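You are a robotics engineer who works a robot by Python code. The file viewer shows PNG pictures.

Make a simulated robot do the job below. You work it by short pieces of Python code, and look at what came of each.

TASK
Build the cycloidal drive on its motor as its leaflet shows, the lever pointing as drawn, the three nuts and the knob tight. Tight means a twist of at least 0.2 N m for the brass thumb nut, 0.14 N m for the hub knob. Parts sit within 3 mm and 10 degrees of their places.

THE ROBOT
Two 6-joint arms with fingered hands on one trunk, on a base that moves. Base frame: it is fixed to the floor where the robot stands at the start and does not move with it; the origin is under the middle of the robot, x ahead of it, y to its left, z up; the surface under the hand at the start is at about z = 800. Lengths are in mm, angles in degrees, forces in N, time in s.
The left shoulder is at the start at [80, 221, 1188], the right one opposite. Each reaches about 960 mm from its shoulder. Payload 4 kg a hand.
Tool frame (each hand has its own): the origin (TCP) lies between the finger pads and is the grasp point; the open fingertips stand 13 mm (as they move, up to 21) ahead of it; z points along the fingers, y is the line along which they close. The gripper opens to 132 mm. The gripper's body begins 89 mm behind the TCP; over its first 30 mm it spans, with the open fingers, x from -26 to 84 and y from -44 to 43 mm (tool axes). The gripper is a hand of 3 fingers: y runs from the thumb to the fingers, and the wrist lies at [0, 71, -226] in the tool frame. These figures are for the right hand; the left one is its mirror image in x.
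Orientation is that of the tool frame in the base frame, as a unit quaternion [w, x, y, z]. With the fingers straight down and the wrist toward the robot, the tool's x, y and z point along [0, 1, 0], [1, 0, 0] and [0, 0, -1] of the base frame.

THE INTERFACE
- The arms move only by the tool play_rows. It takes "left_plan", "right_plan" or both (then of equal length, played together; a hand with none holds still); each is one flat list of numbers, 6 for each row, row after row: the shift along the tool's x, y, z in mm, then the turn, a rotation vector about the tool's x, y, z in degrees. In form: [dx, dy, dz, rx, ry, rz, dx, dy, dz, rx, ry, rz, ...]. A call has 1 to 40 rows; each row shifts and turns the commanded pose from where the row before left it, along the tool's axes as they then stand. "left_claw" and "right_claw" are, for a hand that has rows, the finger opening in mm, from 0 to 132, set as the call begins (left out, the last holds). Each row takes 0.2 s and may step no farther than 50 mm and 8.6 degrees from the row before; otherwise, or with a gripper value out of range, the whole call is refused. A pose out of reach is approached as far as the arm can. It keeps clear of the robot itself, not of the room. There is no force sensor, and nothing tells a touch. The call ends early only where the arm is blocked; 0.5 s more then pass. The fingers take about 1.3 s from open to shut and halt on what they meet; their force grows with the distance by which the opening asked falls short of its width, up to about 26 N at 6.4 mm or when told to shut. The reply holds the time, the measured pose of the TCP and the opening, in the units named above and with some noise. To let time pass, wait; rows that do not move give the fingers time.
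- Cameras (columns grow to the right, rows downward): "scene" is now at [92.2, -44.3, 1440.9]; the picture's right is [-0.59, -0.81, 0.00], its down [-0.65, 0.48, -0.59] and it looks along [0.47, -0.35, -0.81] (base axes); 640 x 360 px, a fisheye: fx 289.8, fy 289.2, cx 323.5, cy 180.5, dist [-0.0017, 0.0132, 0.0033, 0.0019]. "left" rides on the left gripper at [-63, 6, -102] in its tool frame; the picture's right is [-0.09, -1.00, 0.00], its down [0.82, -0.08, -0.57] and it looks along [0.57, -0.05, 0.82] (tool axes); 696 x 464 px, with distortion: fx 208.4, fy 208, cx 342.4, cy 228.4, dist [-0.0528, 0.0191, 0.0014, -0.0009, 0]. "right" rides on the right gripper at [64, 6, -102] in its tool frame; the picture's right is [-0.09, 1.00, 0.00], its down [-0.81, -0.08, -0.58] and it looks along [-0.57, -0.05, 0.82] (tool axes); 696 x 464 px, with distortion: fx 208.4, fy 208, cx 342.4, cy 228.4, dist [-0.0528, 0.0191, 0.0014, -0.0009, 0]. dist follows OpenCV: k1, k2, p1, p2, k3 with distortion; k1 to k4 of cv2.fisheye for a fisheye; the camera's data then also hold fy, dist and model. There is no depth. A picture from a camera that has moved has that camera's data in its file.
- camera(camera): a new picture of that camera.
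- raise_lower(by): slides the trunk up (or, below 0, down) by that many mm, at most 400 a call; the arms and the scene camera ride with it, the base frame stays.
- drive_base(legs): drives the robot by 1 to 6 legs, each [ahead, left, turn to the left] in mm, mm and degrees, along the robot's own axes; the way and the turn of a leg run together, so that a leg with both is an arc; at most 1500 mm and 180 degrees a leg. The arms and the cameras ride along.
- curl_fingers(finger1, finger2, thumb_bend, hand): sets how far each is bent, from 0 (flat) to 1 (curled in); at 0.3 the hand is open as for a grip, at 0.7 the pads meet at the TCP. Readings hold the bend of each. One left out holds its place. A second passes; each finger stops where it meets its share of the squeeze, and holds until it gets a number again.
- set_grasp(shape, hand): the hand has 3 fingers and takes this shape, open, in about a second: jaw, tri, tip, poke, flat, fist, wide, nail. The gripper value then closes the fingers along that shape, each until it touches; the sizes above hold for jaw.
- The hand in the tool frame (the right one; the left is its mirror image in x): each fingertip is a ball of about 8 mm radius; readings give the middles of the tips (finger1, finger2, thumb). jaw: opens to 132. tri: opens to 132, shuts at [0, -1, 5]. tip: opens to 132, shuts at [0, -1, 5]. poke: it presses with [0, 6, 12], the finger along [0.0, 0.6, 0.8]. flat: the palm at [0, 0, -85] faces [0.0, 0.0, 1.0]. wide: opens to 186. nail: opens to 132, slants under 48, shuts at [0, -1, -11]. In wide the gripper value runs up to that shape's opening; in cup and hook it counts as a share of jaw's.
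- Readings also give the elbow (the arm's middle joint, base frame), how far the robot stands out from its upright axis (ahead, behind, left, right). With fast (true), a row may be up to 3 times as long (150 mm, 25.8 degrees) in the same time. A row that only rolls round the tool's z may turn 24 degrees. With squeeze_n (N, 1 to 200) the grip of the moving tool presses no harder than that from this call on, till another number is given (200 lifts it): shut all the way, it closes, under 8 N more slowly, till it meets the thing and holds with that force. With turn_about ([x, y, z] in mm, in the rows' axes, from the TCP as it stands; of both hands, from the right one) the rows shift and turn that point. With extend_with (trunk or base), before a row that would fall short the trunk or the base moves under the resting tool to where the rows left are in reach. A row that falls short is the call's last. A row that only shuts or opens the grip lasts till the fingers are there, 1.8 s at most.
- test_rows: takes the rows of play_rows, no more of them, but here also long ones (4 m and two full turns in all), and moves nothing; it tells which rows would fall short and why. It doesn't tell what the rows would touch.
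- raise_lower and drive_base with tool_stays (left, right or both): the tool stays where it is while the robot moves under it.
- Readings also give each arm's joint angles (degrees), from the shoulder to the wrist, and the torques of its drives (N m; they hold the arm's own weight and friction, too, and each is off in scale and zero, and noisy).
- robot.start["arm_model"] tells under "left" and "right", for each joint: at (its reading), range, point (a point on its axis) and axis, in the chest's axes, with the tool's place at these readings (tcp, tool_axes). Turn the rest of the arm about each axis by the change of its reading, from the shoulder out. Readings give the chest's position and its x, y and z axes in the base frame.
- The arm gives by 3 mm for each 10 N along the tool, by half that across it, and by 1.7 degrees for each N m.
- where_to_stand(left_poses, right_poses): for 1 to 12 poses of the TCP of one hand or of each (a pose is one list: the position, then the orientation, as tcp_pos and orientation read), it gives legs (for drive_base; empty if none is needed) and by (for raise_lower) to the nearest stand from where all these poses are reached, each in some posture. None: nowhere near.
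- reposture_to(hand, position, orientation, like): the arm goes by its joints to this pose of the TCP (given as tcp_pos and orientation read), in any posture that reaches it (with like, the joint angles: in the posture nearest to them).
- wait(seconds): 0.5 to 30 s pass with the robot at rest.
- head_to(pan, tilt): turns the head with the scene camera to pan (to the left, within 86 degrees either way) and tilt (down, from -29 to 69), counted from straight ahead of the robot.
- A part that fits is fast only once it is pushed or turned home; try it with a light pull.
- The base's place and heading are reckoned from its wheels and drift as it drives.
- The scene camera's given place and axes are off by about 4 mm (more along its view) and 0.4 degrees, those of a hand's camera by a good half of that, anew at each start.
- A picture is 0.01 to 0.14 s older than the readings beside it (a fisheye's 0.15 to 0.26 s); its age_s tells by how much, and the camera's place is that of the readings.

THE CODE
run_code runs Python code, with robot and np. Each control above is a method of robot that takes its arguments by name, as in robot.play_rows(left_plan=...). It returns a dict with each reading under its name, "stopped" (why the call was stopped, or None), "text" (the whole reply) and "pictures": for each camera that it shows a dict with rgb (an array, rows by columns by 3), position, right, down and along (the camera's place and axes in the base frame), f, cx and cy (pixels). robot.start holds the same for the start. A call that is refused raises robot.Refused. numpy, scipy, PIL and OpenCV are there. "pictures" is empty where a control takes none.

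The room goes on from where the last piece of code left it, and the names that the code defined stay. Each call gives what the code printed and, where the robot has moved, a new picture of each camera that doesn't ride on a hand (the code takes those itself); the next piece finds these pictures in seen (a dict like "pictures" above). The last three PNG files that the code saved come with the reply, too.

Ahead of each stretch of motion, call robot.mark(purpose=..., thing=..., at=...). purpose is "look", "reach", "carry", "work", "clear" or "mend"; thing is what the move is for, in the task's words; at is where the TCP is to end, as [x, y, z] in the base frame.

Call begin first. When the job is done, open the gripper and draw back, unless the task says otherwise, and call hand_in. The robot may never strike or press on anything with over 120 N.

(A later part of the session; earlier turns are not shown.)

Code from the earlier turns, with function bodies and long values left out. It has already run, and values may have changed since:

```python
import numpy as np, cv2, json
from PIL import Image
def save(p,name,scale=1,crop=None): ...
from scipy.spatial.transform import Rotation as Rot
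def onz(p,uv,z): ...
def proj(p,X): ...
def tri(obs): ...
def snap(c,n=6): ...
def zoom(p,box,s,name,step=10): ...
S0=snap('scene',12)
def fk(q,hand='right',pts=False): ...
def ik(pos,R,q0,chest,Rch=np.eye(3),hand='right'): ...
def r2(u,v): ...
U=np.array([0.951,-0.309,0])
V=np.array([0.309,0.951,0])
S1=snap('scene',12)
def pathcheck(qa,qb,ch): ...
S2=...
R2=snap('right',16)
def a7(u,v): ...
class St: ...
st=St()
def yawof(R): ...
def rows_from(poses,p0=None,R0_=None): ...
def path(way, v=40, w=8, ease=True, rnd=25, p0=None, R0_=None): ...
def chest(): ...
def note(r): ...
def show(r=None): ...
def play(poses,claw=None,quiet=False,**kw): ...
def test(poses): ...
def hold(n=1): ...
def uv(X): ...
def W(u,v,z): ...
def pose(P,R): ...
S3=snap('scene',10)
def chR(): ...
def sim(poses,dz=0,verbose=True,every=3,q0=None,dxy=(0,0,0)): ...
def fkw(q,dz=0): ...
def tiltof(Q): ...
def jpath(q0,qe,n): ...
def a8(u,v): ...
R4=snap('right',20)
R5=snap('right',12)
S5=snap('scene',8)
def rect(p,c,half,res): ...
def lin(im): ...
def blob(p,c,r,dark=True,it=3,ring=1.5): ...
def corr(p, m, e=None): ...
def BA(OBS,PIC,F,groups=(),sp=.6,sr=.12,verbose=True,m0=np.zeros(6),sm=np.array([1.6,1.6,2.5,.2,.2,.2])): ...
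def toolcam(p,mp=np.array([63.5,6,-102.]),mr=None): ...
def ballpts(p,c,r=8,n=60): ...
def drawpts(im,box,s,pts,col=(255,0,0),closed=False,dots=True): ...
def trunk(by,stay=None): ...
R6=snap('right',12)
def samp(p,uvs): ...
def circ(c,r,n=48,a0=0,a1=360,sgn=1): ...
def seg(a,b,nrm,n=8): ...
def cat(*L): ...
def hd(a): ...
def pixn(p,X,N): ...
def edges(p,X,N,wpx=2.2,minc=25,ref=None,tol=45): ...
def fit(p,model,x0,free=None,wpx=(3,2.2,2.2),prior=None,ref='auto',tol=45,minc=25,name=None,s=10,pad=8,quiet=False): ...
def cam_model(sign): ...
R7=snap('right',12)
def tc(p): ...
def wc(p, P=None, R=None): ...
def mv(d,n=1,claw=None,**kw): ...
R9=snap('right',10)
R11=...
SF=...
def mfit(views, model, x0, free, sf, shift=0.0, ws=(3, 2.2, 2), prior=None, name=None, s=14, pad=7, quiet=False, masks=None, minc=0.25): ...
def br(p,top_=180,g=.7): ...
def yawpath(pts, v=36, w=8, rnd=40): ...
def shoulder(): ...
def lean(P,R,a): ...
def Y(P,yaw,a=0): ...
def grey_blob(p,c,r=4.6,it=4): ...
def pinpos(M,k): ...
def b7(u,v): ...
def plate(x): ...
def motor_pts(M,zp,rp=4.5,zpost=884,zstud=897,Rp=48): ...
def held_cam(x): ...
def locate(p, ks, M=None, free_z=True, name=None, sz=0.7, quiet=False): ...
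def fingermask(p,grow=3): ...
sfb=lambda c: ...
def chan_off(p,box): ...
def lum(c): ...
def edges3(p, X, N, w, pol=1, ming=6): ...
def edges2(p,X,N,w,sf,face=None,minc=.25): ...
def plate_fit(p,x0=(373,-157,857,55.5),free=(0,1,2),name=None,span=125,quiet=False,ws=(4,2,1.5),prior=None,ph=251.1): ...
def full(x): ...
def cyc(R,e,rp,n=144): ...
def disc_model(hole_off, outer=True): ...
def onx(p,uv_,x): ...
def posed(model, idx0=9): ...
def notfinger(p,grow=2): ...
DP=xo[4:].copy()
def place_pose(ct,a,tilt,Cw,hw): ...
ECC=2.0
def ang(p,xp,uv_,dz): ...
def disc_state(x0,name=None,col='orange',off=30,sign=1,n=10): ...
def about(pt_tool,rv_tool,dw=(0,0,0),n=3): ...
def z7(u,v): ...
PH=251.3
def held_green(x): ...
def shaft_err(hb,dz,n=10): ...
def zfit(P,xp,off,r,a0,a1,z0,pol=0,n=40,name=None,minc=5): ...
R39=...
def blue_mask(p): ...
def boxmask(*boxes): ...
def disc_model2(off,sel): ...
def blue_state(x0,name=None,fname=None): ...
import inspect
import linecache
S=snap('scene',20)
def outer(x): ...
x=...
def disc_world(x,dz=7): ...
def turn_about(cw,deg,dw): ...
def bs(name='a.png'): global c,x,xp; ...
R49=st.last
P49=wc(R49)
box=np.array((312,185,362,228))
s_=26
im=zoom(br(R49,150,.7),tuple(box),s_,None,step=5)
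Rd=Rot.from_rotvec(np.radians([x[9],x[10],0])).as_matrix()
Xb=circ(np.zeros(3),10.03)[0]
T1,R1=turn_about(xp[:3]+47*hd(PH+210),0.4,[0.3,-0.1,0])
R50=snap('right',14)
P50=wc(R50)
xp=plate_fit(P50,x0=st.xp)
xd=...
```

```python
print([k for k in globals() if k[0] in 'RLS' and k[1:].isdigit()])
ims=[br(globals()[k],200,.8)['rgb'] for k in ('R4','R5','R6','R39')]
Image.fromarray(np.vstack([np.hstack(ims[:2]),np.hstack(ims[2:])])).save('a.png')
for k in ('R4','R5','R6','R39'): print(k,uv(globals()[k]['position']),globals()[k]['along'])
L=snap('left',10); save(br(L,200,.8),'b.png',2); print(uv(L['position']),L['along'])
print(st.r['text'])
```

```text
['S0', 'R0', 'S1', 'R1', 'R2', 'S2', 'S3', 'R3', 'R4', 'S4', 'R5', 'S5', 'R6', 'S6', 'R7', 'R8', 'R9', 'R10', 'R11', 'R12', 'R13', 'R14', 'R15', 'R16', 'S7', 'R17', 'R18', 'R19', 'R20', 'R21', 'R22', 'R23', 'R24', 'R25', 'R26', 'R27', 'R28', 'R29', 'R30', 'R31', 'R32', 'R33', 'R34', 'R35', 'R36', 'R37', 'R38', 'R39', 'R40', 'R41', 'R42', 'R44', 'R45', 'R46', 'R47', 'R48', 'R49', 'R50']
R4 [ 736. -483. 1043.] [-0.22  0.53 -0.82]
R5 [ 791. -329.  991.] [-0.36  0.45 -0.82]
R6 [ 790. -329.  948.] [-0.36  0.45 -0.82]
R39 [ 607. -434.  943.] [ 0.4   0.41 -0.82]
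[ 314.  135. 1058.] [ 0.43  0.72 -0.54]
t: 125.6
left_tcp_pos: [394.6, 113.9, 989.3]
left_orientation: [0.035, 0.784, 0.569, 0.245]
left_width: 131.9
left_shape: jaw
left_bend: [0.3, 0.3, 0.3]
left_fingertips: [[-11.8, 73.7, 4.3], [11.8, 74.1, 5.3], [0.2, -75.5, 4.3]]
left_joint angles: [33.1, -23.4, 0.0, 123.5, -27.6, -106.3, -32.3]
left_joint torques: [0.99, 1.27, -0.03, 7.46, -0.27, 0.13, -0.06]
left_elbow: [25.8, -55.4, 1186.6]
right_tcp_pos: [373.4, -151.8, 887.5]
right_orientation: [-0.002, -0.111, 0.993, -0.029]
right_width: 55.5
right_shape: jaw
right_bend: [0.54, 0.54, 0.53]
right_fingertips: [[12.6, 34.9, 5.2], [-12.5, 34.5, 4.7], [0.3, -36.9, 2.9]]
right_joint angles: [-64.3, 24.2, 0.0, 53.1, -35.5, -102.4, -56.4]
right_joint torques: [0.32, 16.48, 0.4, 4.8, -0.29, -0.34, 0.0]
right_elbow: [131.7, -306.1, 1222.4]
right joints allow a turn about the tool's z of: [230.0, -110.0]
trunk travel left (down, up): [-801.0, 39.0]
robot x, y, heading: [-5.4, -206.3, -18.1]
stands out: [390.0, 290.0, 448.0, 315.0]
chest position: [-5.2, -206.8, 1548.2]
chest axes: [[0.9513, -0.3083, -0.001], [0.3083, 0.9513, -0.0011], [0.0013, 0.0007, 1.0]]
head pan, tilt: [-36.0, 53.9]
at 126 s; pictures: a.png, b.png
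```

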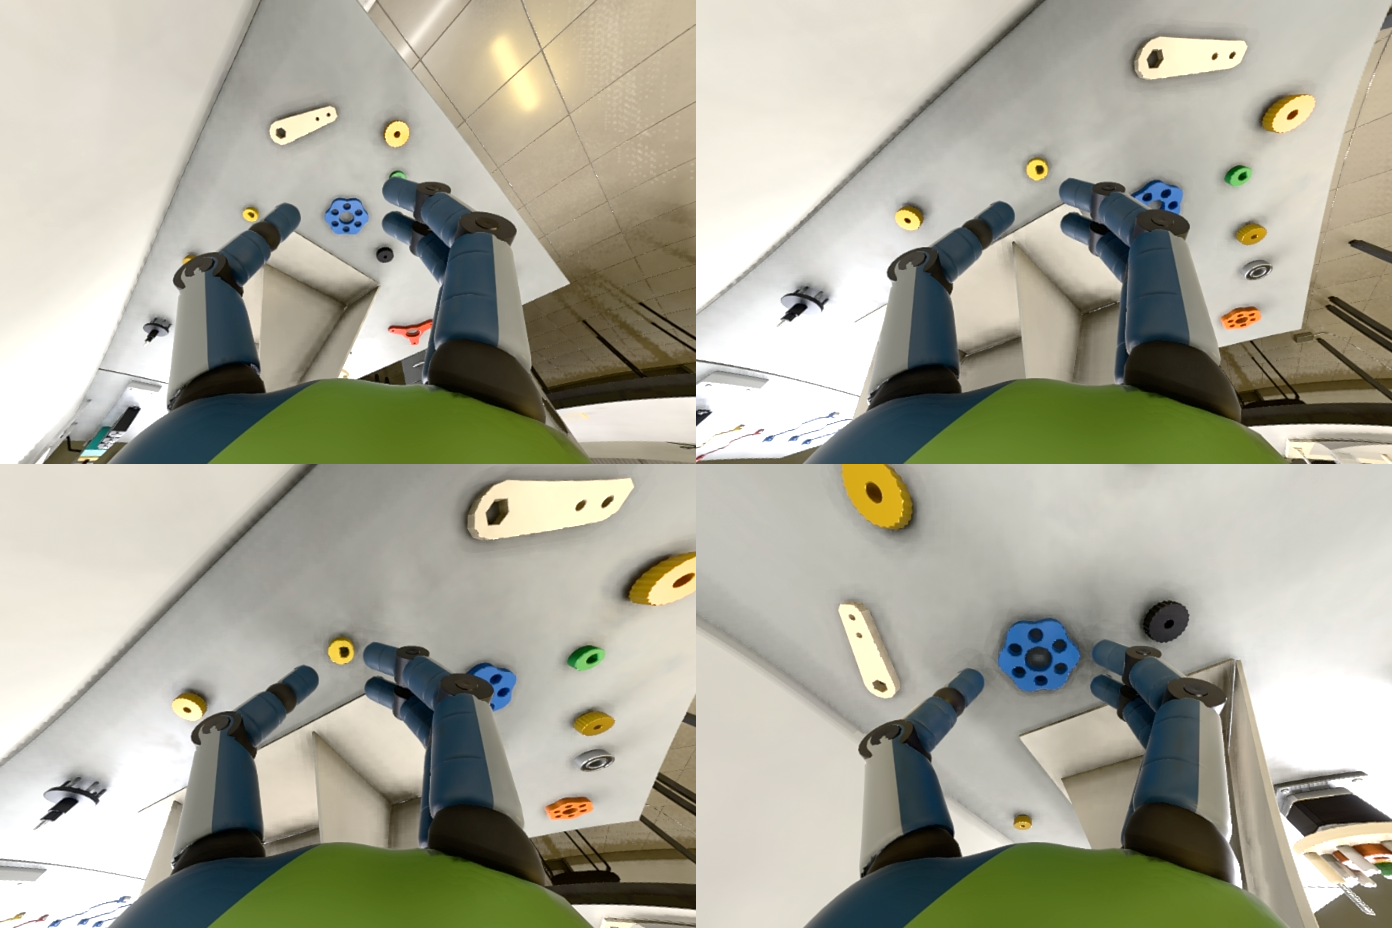

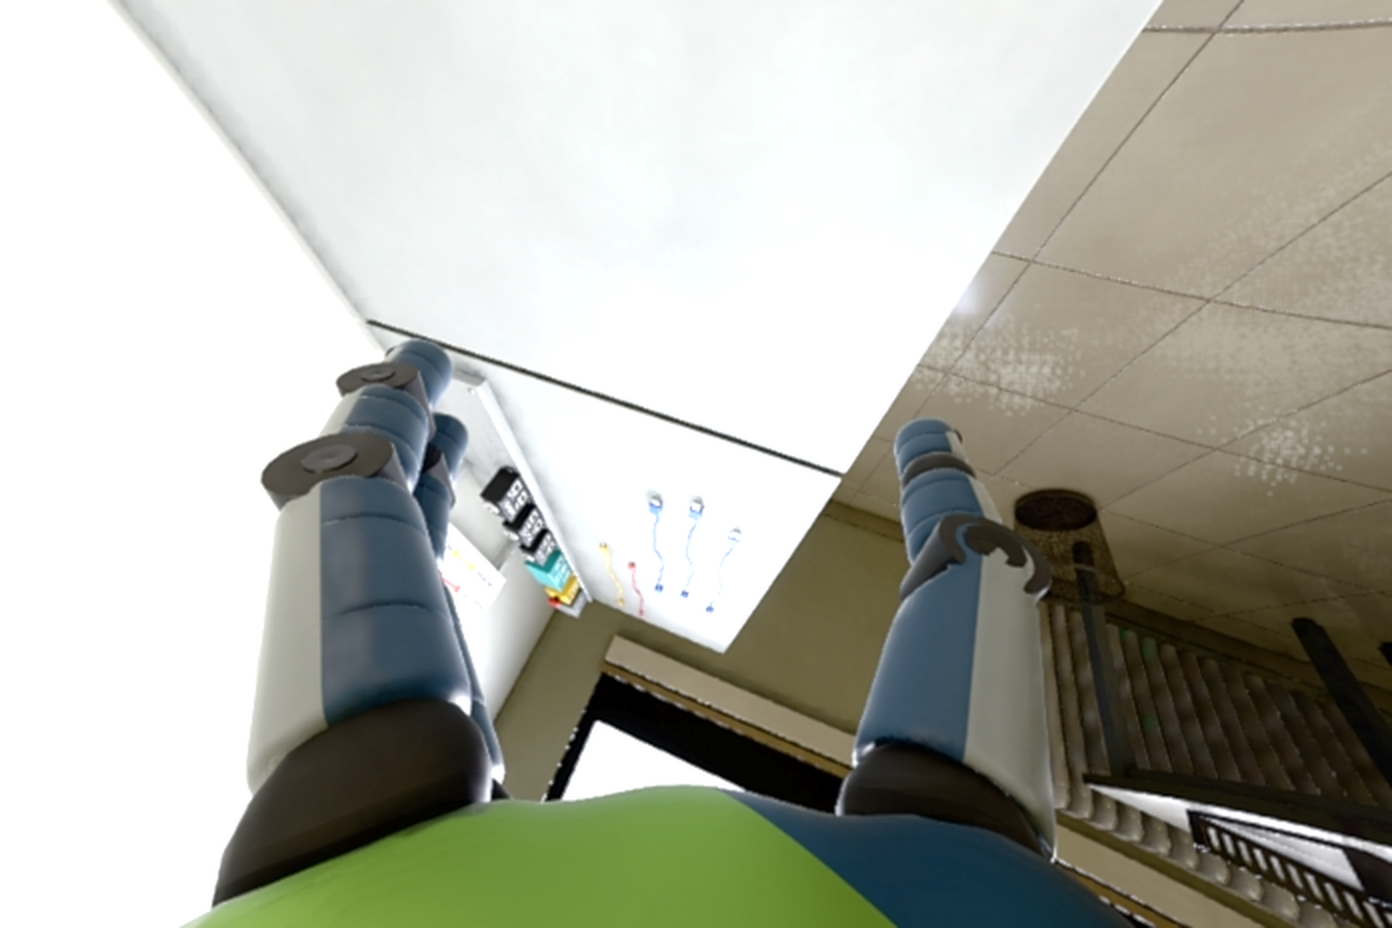

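```python
for k in ('R1','R2','R3','R7','R9','R11','R13','R16','R17'): p=globals()[k]; print(k,uv(p['position']),p['along'].round(2))
ims=[br(globals()[k],200,.7)['rgb'] for k in ('R1','R2','R11','R16')]
Image.fromarray(np.vstack([np.hstack(ims[:2]),np.hstack(ims[2:])])).save('a.png')
ims=[br(globals()[k],200,.7)['rgb'] for k in ('S0','S1','S2','S3','S5','S7')]
Image.fromarray(np.vstack([np.hstack(ims[:2]),np.hstack(ims[2:4]),np.hstack(ims[4:])])).save('b.png')
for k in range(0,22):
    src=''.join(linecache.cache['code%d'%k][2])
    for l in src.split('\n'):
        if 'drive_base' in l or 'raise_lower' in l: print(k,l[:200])
print(robot.start['text'][:1500] if 'text' in robot.start else robot.start.keys())
```

```text
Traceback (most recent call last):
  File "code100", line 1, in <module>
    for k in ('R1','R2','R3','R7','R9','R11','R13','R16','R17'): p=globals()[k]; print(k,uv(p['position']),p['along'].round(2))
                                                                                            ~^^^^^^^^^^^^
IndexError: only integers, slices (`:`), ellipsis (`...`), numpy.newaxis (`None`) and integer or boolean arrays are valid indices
at 126 s; pictures: none, as the robot has not moved
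```

```python
for k in ('R2','R3','R7','R9','R11','R13','R16','R17'): p=globals()[k]; print(k,uv(p['position']),p['along'].round(2))
ims=[br(globals()[k],200,.7)['rgb'] for k in ('R2','R3','R11','R16')]
Image.fromarray(np.vstack([np.hstack(ims[:2]),np.hstack(ims[2:])])).save('a.png')
ims=[br(globals()[k],200,.7)['rgb'] for k in ('S0','S1','S2','S3','S5','S7')]
Image.fromarray(np.vstack([np.hstack(ims[:2]),np.hstack(ims[2:4]),np.hstack(ims[4:])])).save('b.png')
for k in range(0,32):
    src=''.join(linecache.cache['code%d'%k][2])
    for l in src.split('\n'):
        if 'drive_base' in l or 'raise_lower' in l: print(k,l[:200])
print({k:v for k,v in robot.start.items() if k in('stands out','chest position','trunk travel left (down, up)')})
for l in st.log[:3]: print(l['stands out'],l['robot x, y, heading'])
```

```text
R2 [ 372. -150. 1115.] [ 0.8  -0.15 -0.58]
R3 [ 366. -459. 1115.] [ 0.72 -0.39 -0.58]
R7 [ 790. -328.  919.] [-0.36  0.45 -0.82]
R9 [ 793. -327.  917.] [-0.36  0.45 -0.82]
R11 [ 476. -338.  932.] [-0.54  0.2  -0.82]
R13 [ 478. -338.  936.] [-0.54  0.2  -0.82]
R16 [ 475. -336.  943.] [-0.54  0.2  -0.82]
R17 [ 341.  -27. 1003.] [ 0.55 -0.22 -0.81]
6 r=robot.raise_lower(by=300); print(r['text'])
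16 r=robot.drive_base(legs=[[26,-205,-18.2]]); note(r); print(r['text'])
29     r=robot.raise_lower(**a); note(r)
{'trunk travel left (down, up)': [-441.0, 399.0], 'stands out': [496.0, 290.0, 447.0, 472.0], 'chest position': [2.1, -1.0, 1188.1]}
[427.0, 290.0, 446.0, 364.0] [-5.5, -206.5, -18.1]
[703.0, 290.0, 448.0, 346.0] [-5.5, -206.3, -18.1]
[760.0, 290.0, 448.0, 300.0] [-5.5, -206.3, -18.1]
at 126 s; pictures: a.png, b.png
```

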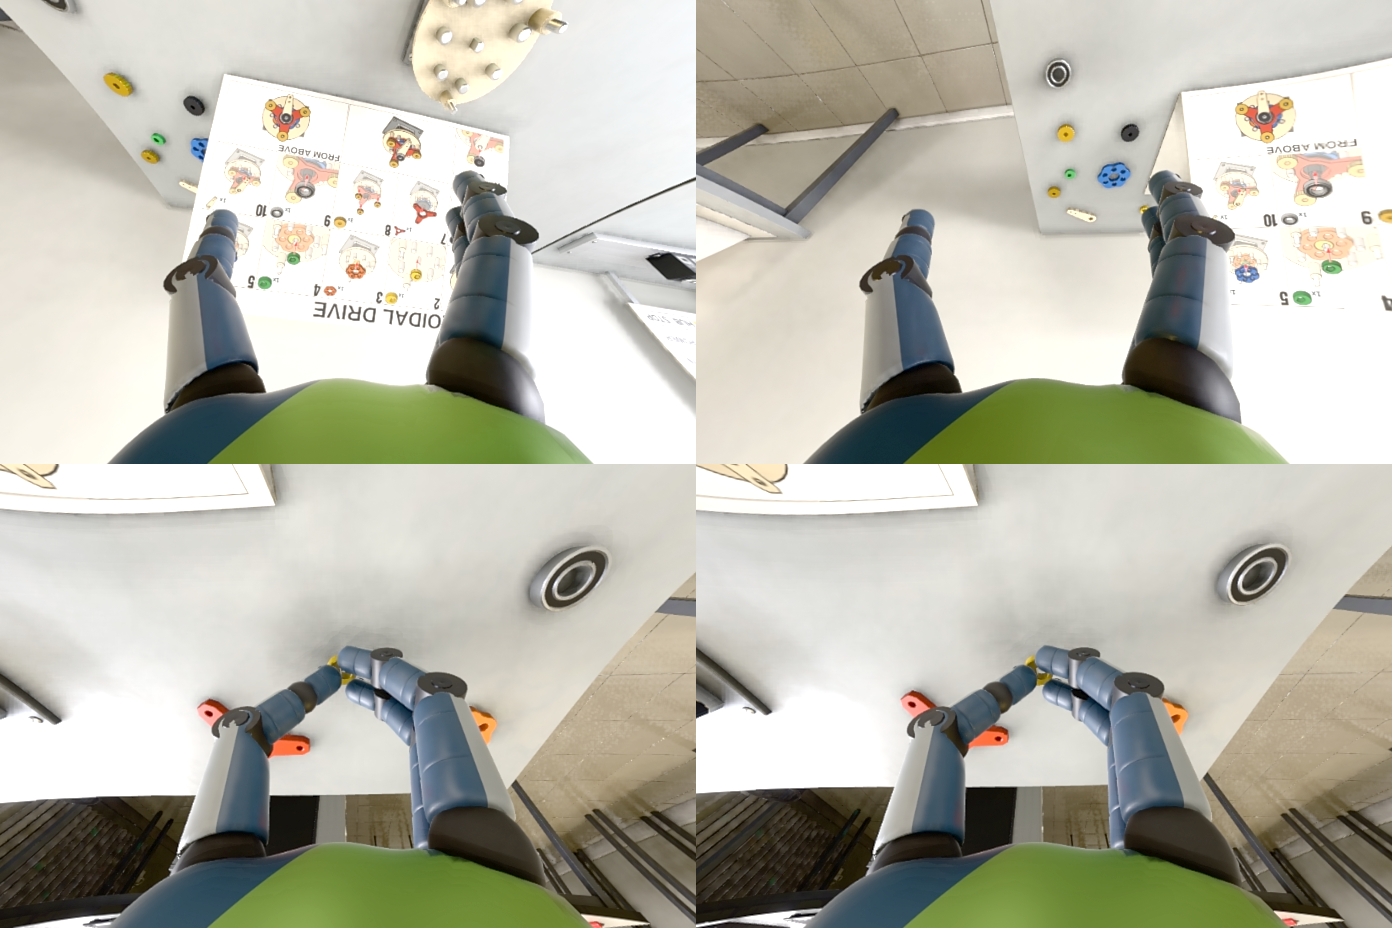

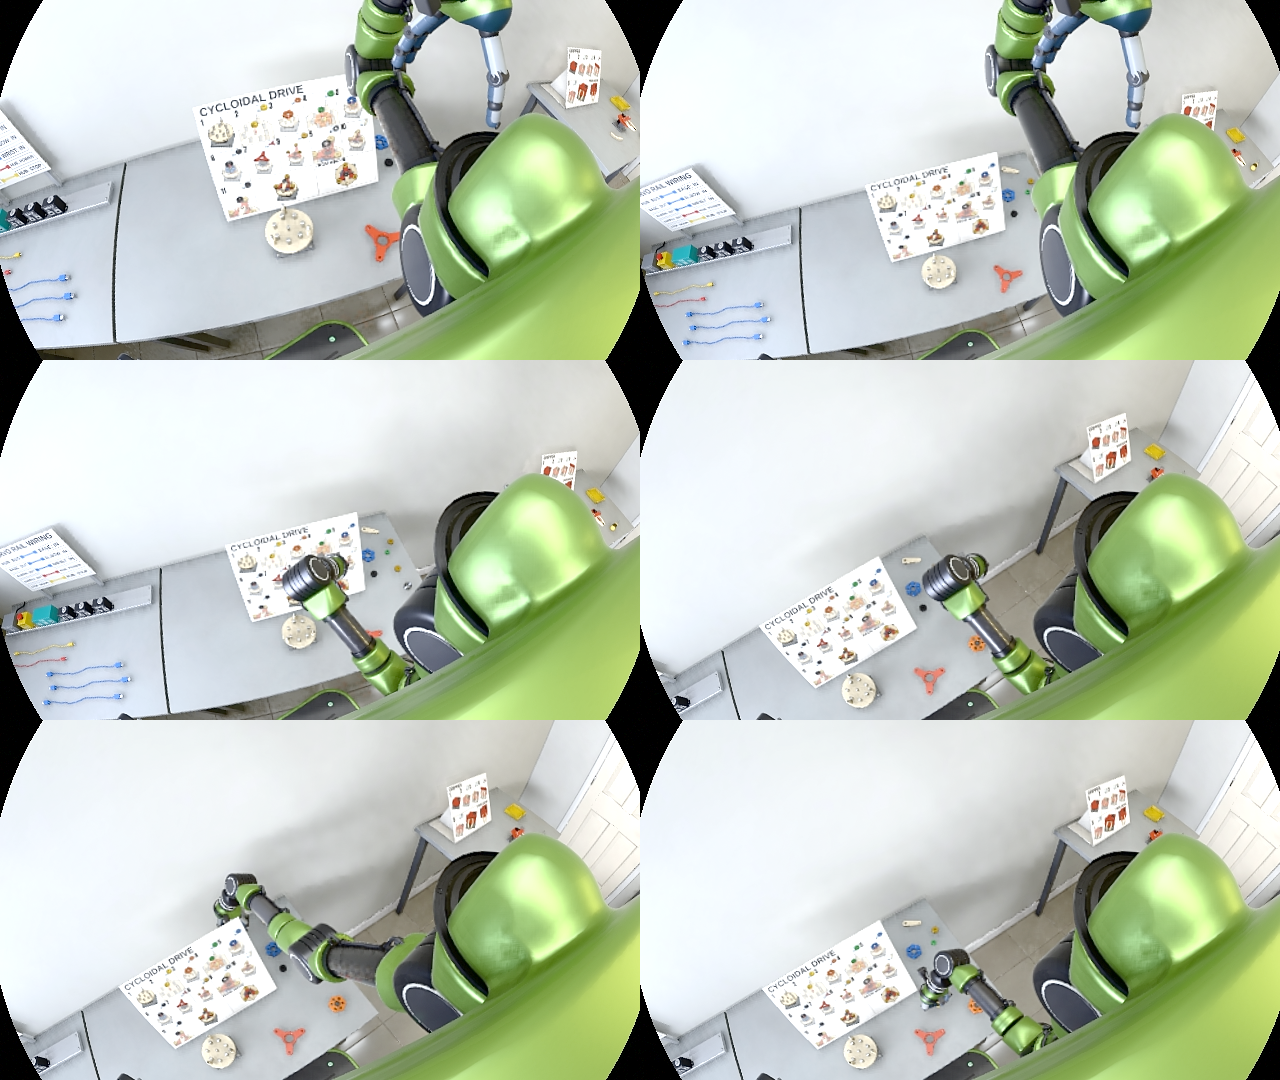

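```python
ims=[zoom(br(p,200,.7),(250,290,410,360),4,None) for p in (S0,S1)]
ims2=[zoom(br(p,200,.7),(250,290,410,360),4,None) for p in (S2,S3)]
Image.fromarray(np.vstack([np.hstack(ims),np.hstack(ims2)])).save('a.png')
zoom(br(R11,120,.6),(200,300,460,400),5,'b.png',step=20)
for px in ((272,335),(319,335),(345,335)):
    X=onz(R11,px,700) if False else None
r=R11
import numpy as np
def ray(p,px):
    a=onz(p,px,p['position'][2]-100); d=a-p['position']; return d/np.linalg.norm(d)
for px in ((272,333),(319,333),(345,333)):
    d=ray(R11,px); dd=uv(d*1000)/1000; o=uv(R11['position']); print(px,dd,[ (o+dd*(u-o[0])/dd[0]).round() for u in (150,58,0,-50)])
```

```text
(272, 333) [-0.83  0.32 -0.45] [array([ 150., -211.,  757.]), array([  58., -175.,  707.]), array([   0., -153.,  676.]), array([ -50., -133.,  649.])]
(319, 333) [-0.87  0.13 -0.47] [array([ 150., -288.,  758.]), array([  58., -274.,  709.]), array([   0., -265.,  678.]), array([ -50., -257.,  651.])]
(345, 333) [-0.88  0.02 -0.47] [array([ 150., -330.,  758.]), array([  58., -327.,  710.]), array([   0., -326.,  679.]), array([ -50., -324.,  652.])]
at 126 s; pictures: a.png, b.png
```

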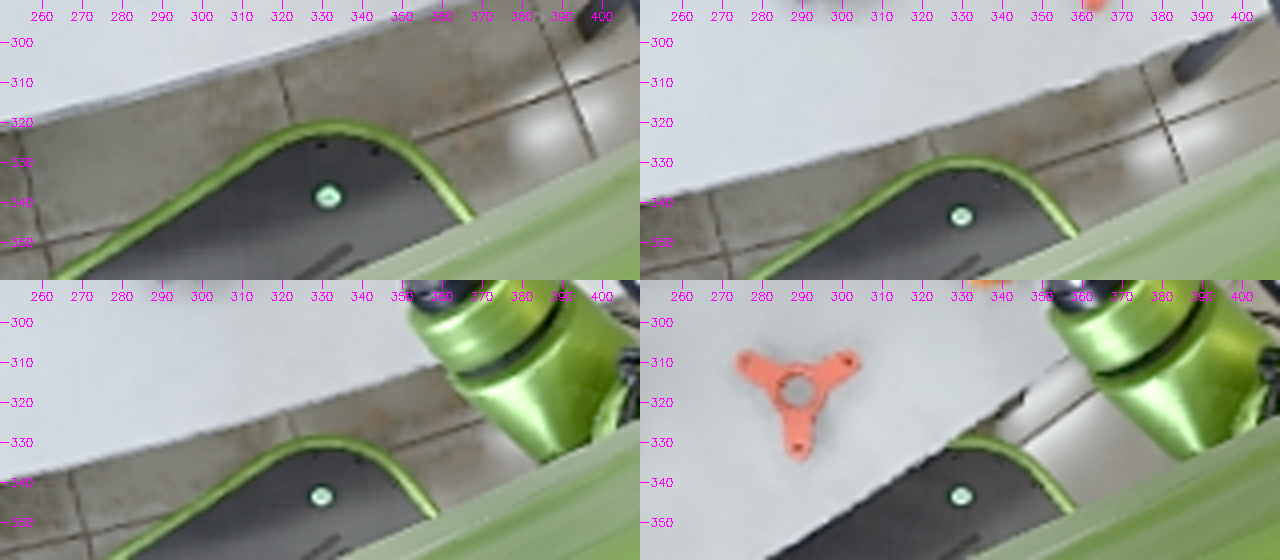

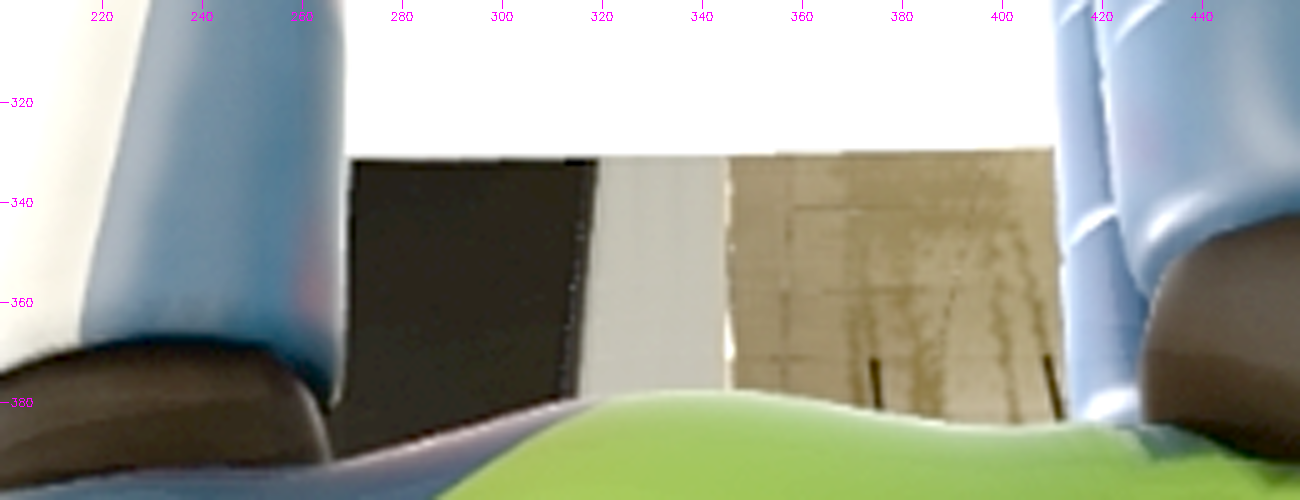

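```python
ims=[]
for k in ('R4','R5','R6','R9'):
    p=globals()[k]; c_=proj(p,W(0,-280,720)); print(k,c_)
    c_=np.ravel(c_).astype(int); box=(max(0,c_[0]-50),max(0,c_[1]-35),max(0,c_[0]-50)+100,max(0,c_[1]-35)+70)
    im=zoom(br(p,150,.6),box,7,None)
    for u_,col in ((100,(255,0,0)),(0,(0,255,0)),(-100,(0,0,255))):
        for px in ((319,333),(345,333)):
            d=ray(R11,px); o=R11['position']; X=o+d*(u_-o@U)/(d@U)
            drawpts(im,np.array(box),7,proj(p,np.array([[X[0],X[1],z] for z in range(600,900,10)])),col)
    ims.append(im)
Image.fromarray(np.vstack([np.hstack(ims[:2]),np.hstack(ims[2:])])).save('a.png')
print(tri([(S0,(331.5,338.5)),(S1,(330,343.5))]))
for z in (250,300): print(z,[onz(S0,p_,z).round() for p_ in ((262,360),(300,333),(320,321),(333,319.3),(348,323),(360,333),(368,344))])
```

```text
R4 [480.22 336.08]
R5 [470.6  361.31]
R6 [478.15 377.17]
R9 [484.71 391.06]
(array([ 151.8 , -127.06,  263.05]), [array([0.1, 0. ]), array([-0.1, -0. ])])
250 [array([233., 149., 250.]), array([243., -40., 250.]), array([ 238., -134.,  250.]), array([ 213., -180.,  250.]), array([ 165., -219.,  250.]), array([ 102., -231.,  250.]), array([  46., -228.,  250.])]
300 [array([227., 141., 300.]), array([237., -40., 300.]), array([ 232., -130.,  300.]), array([ 208., -174.,  300.]), array([ 162., -211.,  300.]), array([ 102., -223.,  300.]), array([  48., -220.,  300.])]
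at 126 s; pictures: a.png
```

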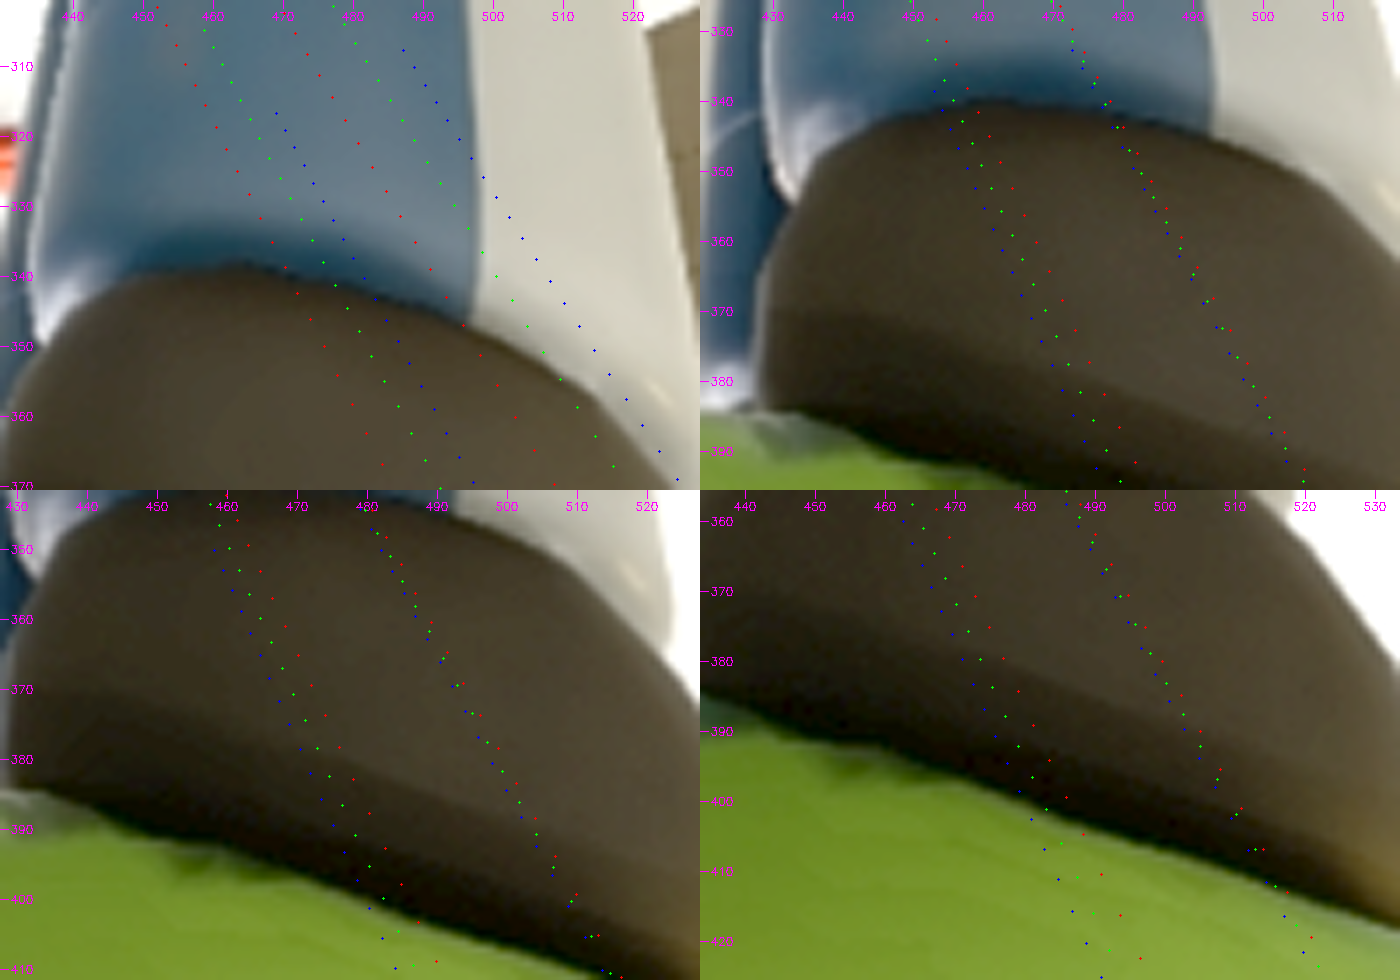

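```python
ims=[zoom(br(R4,230,1),(130,305,185,355),9,None),zoom(br(R5,230,1),(78,278,140,328),9,None),zoom(br(R6,230,1),(25,305,110,370),7,None)]
H=max(i.shape[0] for i in ims); Image.fromarray(np.hstack([np.pad(i,((0,H-i.shape[0]),(0,0),(0,0))) for i in ims])).save('a.png')
ims=[zoom(br(R9,230,1),(10,310,110,400),8,None),zoom(br(R7,230,1),(10,310,110,400),8,None)]
Image.fromarray(np.hstack(ims)).save('b.png')
Sn=snap('scene',10); zoom(S,(110,170,340,345),6,'c.png')
```

```text
at 126 s; pictures: a.png, b.png, c.png
```

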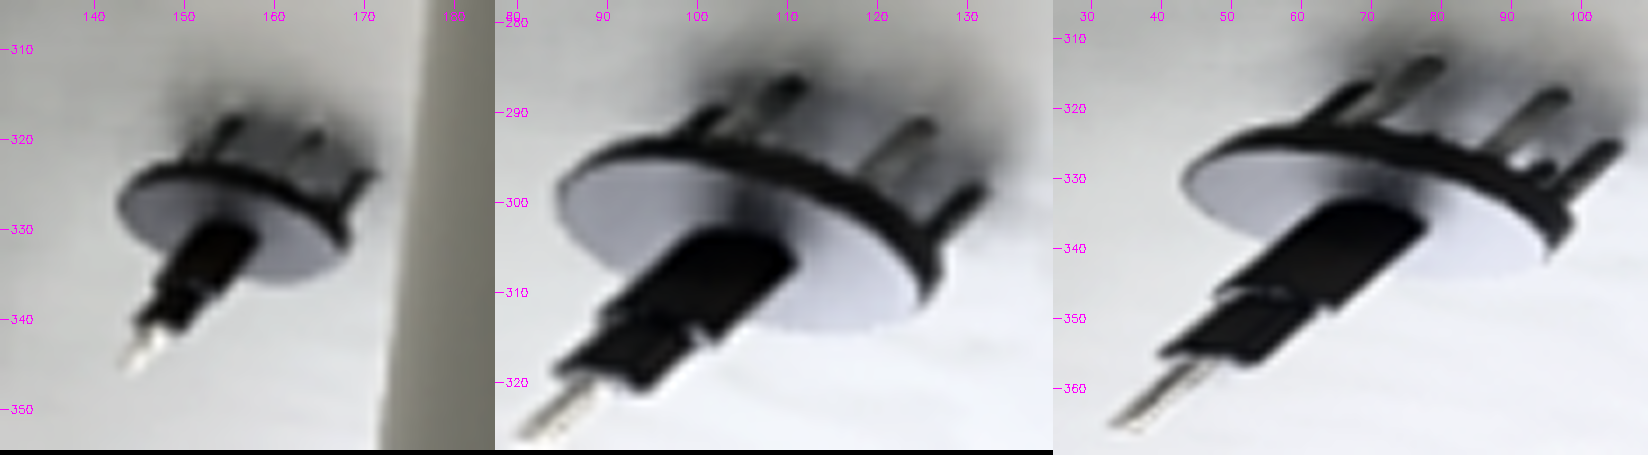

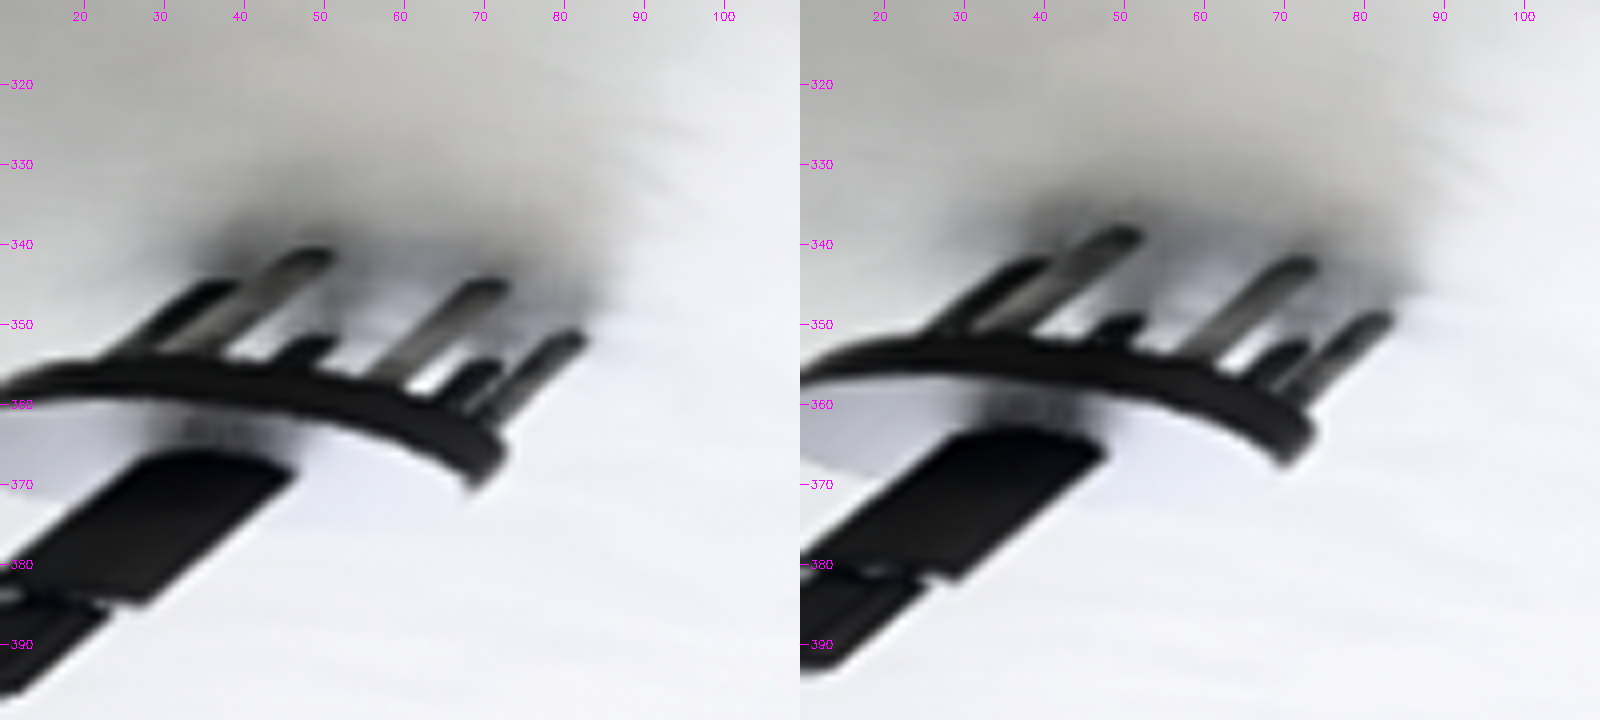

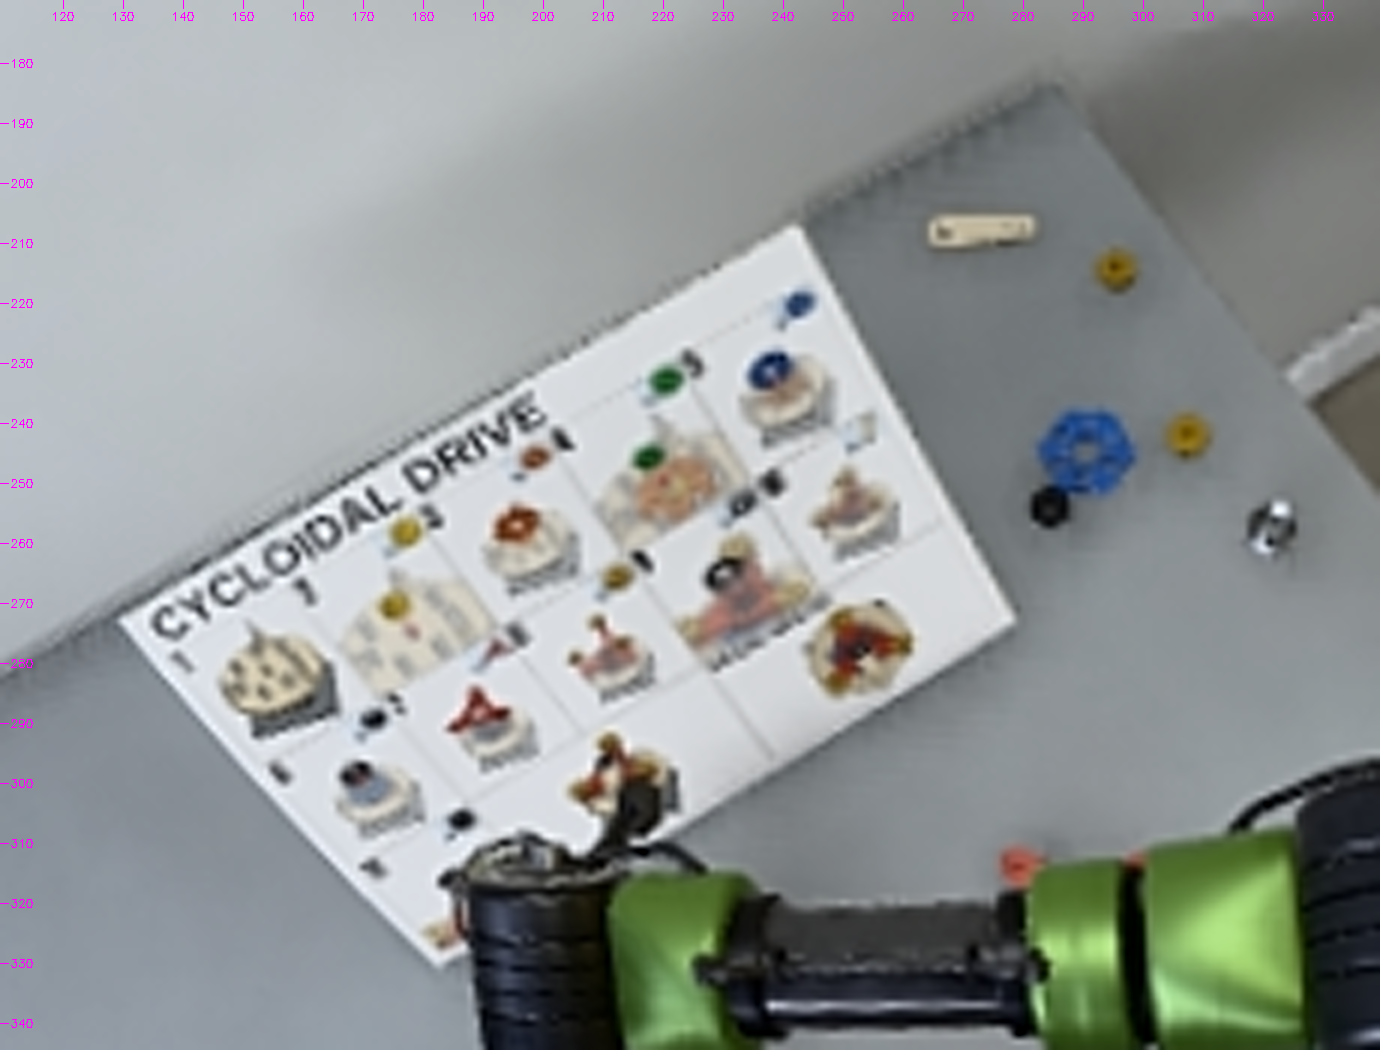

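```python
def uvf(X): X=np.array(X,float); return np.array([X@U,X@V,X[2]]).round(1)
ims=[zoom(S0,(180,65,360,125),4,None),zoom(S1,(210,140,390,200),4,None)]
ims2=[zoom(S2,(210,140,390,200),4,None),zoom(br(R2,220,1),(150,260,330,320),4,None)]
Image.fromarray(np.vstack([np.hstack(ims),np.hstack(ims2)])).save('a.png')
# hub
for nm,obs in dict(hextop=[(R4,(147.3,340.7)),(R5,(89.3,319.8)),(R6,(46.5,355.6))],flange=[(R4,(155.3,330)),(R5,(105,304.7)),(R6,(69.5,336))],tip=[(R4,(143.8,345.5)),(R5,(81.5,325.8)),(R6,(34.3,365.3))],shoulder=[(R4,(150.5,336.3)),(R5,(95.5,314.3)),(R6,(56.5,347.5))]).items():
    X,e=tri(obs); print(nm,uvf(X),e)
print([uvf(onz(R9,p_,800)) for p_ in ((37.5,345.3),(49,341.7),(71,345.3),(80.5,351.7),(70,355.3),(49.8,352.2))])
print([uvf(onz(R6,p_,800)) for p_ in ((69,317),(78.7,313.6),(96.5,318.3),(104,325.5),(95,328.3))])
print([uvf(onz(R5,p_,800)) for p_ in ((102.3,290),(110.8,287),(125,291.5),(131,298.7))])
for p,px in ((R5,(213,217)),(R6,(189,242)),(R39,(327,358))): print('nut3',uvf(onz(p,px,808)))
zoom(br(R2,230,1),(330,150,520,290),7,'b.png')
```

```text
hextop [763.3  97.8 835.6] [array([-0., -0.]), array([-0.1,  0. ]), array([ 0.2, -0. ])]
flange [763.8  93.6 815.4] [array([-0.4,  0.1]), array([0.2, 0.4]), array([ 0.7, -0.6])]
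tip [763.4 101.3 843.4] [array([-0. , -0.2]), array([-0.2,  0.6]), array([ 0.4, -0.4])]
shoulder [763.4  95.3 828.2] [array([-0.1,  0.2]), array([ 0.3, -0.3]), array([ 0., -0.])]
[array([780. ,  94.2, 800. ]), array([776.5,  77.2, 800. ]), array([759.9,  71.3, 800. ]), array([747.1,  81.8, 800. ]), array([750. , 100.6, 800. ]), array([766.2, 105.8, 800. ])]
[array([780.4,  91.7, 800. ]), array([777.1,  74.4, 800. ]), array([760.3,  69.5, 800. ]), array([747. ,  80.8, 800. ]), array([750.5,  97.7, 800. ])]
[array([780.8,  93.9, 800. ]), array([777.2,  76.7, 800. ]), array([760.9,  70.6, 800. ]), array([747.4,  81.2, 800. ])]
nut3 [ 770.3 -155.4  808. ]
nut3 [ 769.9 -155.2  808. ]
nut3 [ 766.4 -156.8  808. ]
at 126 s; pictures: a.png, b.png
```

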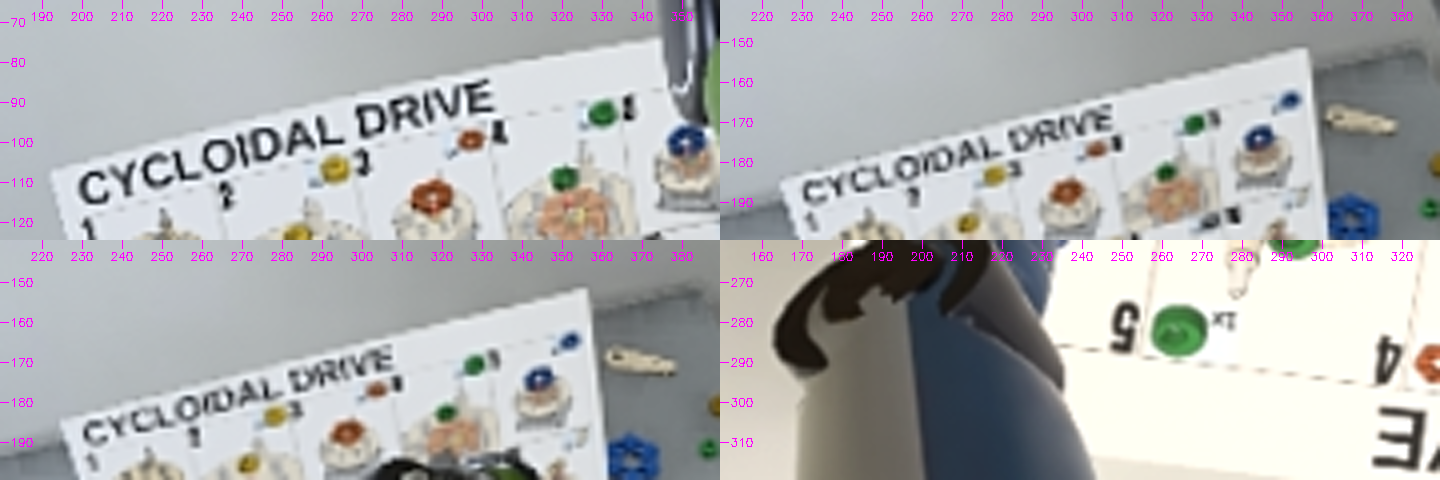

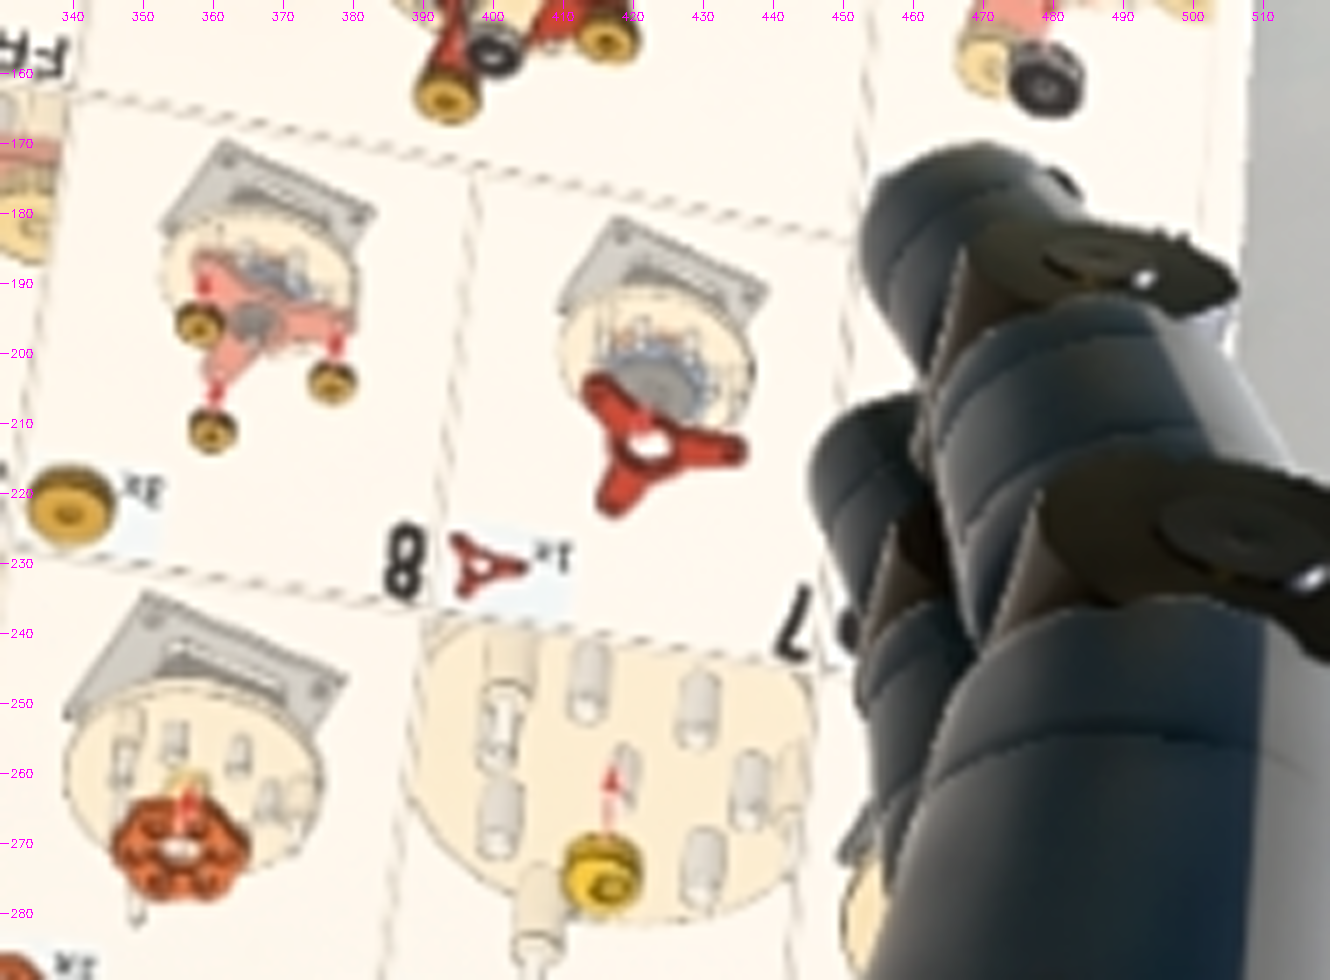

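```python
for nm,obs in dict(TL=[(S0,(193,106.5)),(S1,(224.3,184)),(S2,(224.3,185)),(S,(129.3,273))],TR=[(S1,(356.7,151)),(S2,(356.3,151.7)),(S,(243,206.7))]).items():
    X,e=tri(obs); print(nm,uvf(X),e)
print('BR',uvf(onz(S,(279,273.3),803)),'BL',uvf(onz(S,(182.7,330.7),803)),'table corner',uvf(onz(S,(285,183),800)),uvf(onz(S,(245,205),800)),uvf(onz(S,(112,282),800)))
print('wall from hand cam',[uvf(onz(R5,px,800)) for px in ((300,0),(150,138),(0,296))],[uvf(onz(R6,px,800)) for px in ((308,0),(150,150),(0,298))])
print('base plate', uvf(onz(R39,(323,271),803)),uvf(onz(R39,(541,195),803)),uvf(onz(R39,(366,313),803)),uvf(onz(R6,(313,268),803)),uvf(onz(R6,(140,346),803)),uvf(onz(R6,(176,337),803)))
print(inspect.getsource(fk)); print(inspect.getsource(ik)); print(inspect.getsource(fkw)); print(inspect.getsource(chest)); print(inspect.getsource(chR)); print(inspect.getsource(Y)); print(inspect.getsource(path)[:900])
im=zoom(br(R39,230,1),(300,180,660,464),3,'a.png',step=20)
zoom(br(S5,230,1),(190,130,360,270),7,'b.png')
```

```text
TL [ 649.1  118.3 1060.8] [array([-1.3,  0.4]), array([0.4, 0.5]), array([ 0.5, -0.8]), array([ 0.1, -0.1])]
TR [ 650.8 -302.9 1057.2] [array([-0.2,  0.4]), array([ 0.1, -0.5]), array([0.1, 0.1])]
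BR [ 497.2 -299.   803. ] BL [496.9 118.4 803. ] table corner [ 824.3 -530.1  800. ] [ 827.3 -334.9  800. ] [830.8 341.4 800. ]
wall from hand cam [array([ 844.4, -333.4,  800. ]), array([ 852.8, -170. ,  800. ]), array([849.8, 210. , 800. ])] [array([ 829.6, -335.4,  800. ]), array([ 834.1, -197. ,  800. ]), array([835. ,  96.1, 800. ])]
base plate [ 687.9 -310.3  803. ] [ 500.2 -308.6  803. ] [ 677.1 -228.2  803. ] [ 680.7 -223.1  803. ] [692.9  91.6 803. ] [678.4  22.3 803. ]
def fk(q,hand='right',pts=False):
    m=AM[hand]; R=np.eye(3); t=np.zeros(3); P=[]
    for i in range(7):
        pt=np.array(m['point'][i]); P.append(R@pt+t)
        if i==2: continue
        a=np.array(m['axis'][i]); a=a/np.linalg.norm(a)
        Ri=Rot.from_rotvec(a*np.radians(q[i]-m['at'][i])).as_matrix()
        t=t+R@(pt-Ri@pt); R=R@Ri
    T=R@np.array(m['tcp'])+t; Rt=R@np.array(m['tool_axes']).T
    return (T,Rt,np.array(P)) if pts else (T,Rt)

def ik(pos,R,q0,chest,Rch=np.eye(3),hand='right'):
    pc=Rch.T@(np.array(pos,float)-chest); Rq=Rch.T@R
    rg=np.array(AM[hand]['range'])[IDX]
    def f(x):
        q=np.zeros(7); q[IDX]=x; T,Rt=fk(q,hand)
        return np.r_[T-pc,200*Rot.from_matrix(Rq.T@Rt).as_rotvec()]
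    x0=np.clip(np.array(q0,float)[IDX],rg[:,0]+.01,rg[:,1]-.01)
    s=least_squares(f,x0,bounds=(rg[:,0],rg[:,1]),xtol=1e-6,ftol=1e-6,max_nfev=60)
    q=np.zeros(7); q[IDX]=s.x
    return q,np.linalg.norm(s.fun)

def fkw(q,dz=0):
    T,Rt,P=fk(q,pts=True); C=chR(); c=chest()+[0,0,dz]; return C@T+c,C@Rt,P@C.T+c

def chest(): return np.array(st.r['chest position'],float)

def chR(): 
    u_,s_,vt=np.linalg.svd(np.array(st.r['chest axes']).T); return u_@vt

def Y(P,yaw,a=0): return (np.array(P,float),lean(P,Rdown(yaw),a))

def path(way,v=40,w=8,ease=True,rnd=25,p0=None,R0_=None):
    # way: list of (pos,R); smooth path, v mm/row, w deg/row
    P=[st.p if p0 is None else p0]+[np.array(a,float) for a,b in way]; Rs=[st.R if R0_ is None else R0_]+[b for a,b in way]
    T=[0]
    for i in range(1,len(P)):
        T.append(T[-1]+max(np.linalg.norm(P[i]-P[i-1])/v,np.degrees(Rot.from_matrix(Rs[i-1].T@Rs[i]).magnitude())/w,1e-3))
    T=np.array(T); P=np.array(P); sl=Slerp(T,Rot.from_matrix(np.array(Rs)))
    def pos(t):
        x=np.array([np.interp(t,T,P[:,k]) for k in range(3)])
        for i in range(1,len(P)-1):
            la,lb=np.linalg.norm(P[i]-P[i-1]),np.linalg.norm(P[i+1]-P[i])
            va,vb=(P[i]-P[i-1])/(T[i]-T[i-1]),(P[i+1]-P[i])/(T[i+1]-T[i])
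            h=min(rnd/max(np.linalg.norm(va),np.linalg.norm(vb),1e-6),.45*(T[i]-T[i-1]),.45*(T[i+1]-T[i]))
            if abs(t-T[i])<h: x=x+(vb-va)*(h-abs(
at 126 s; pictures: a.png, b.png
```

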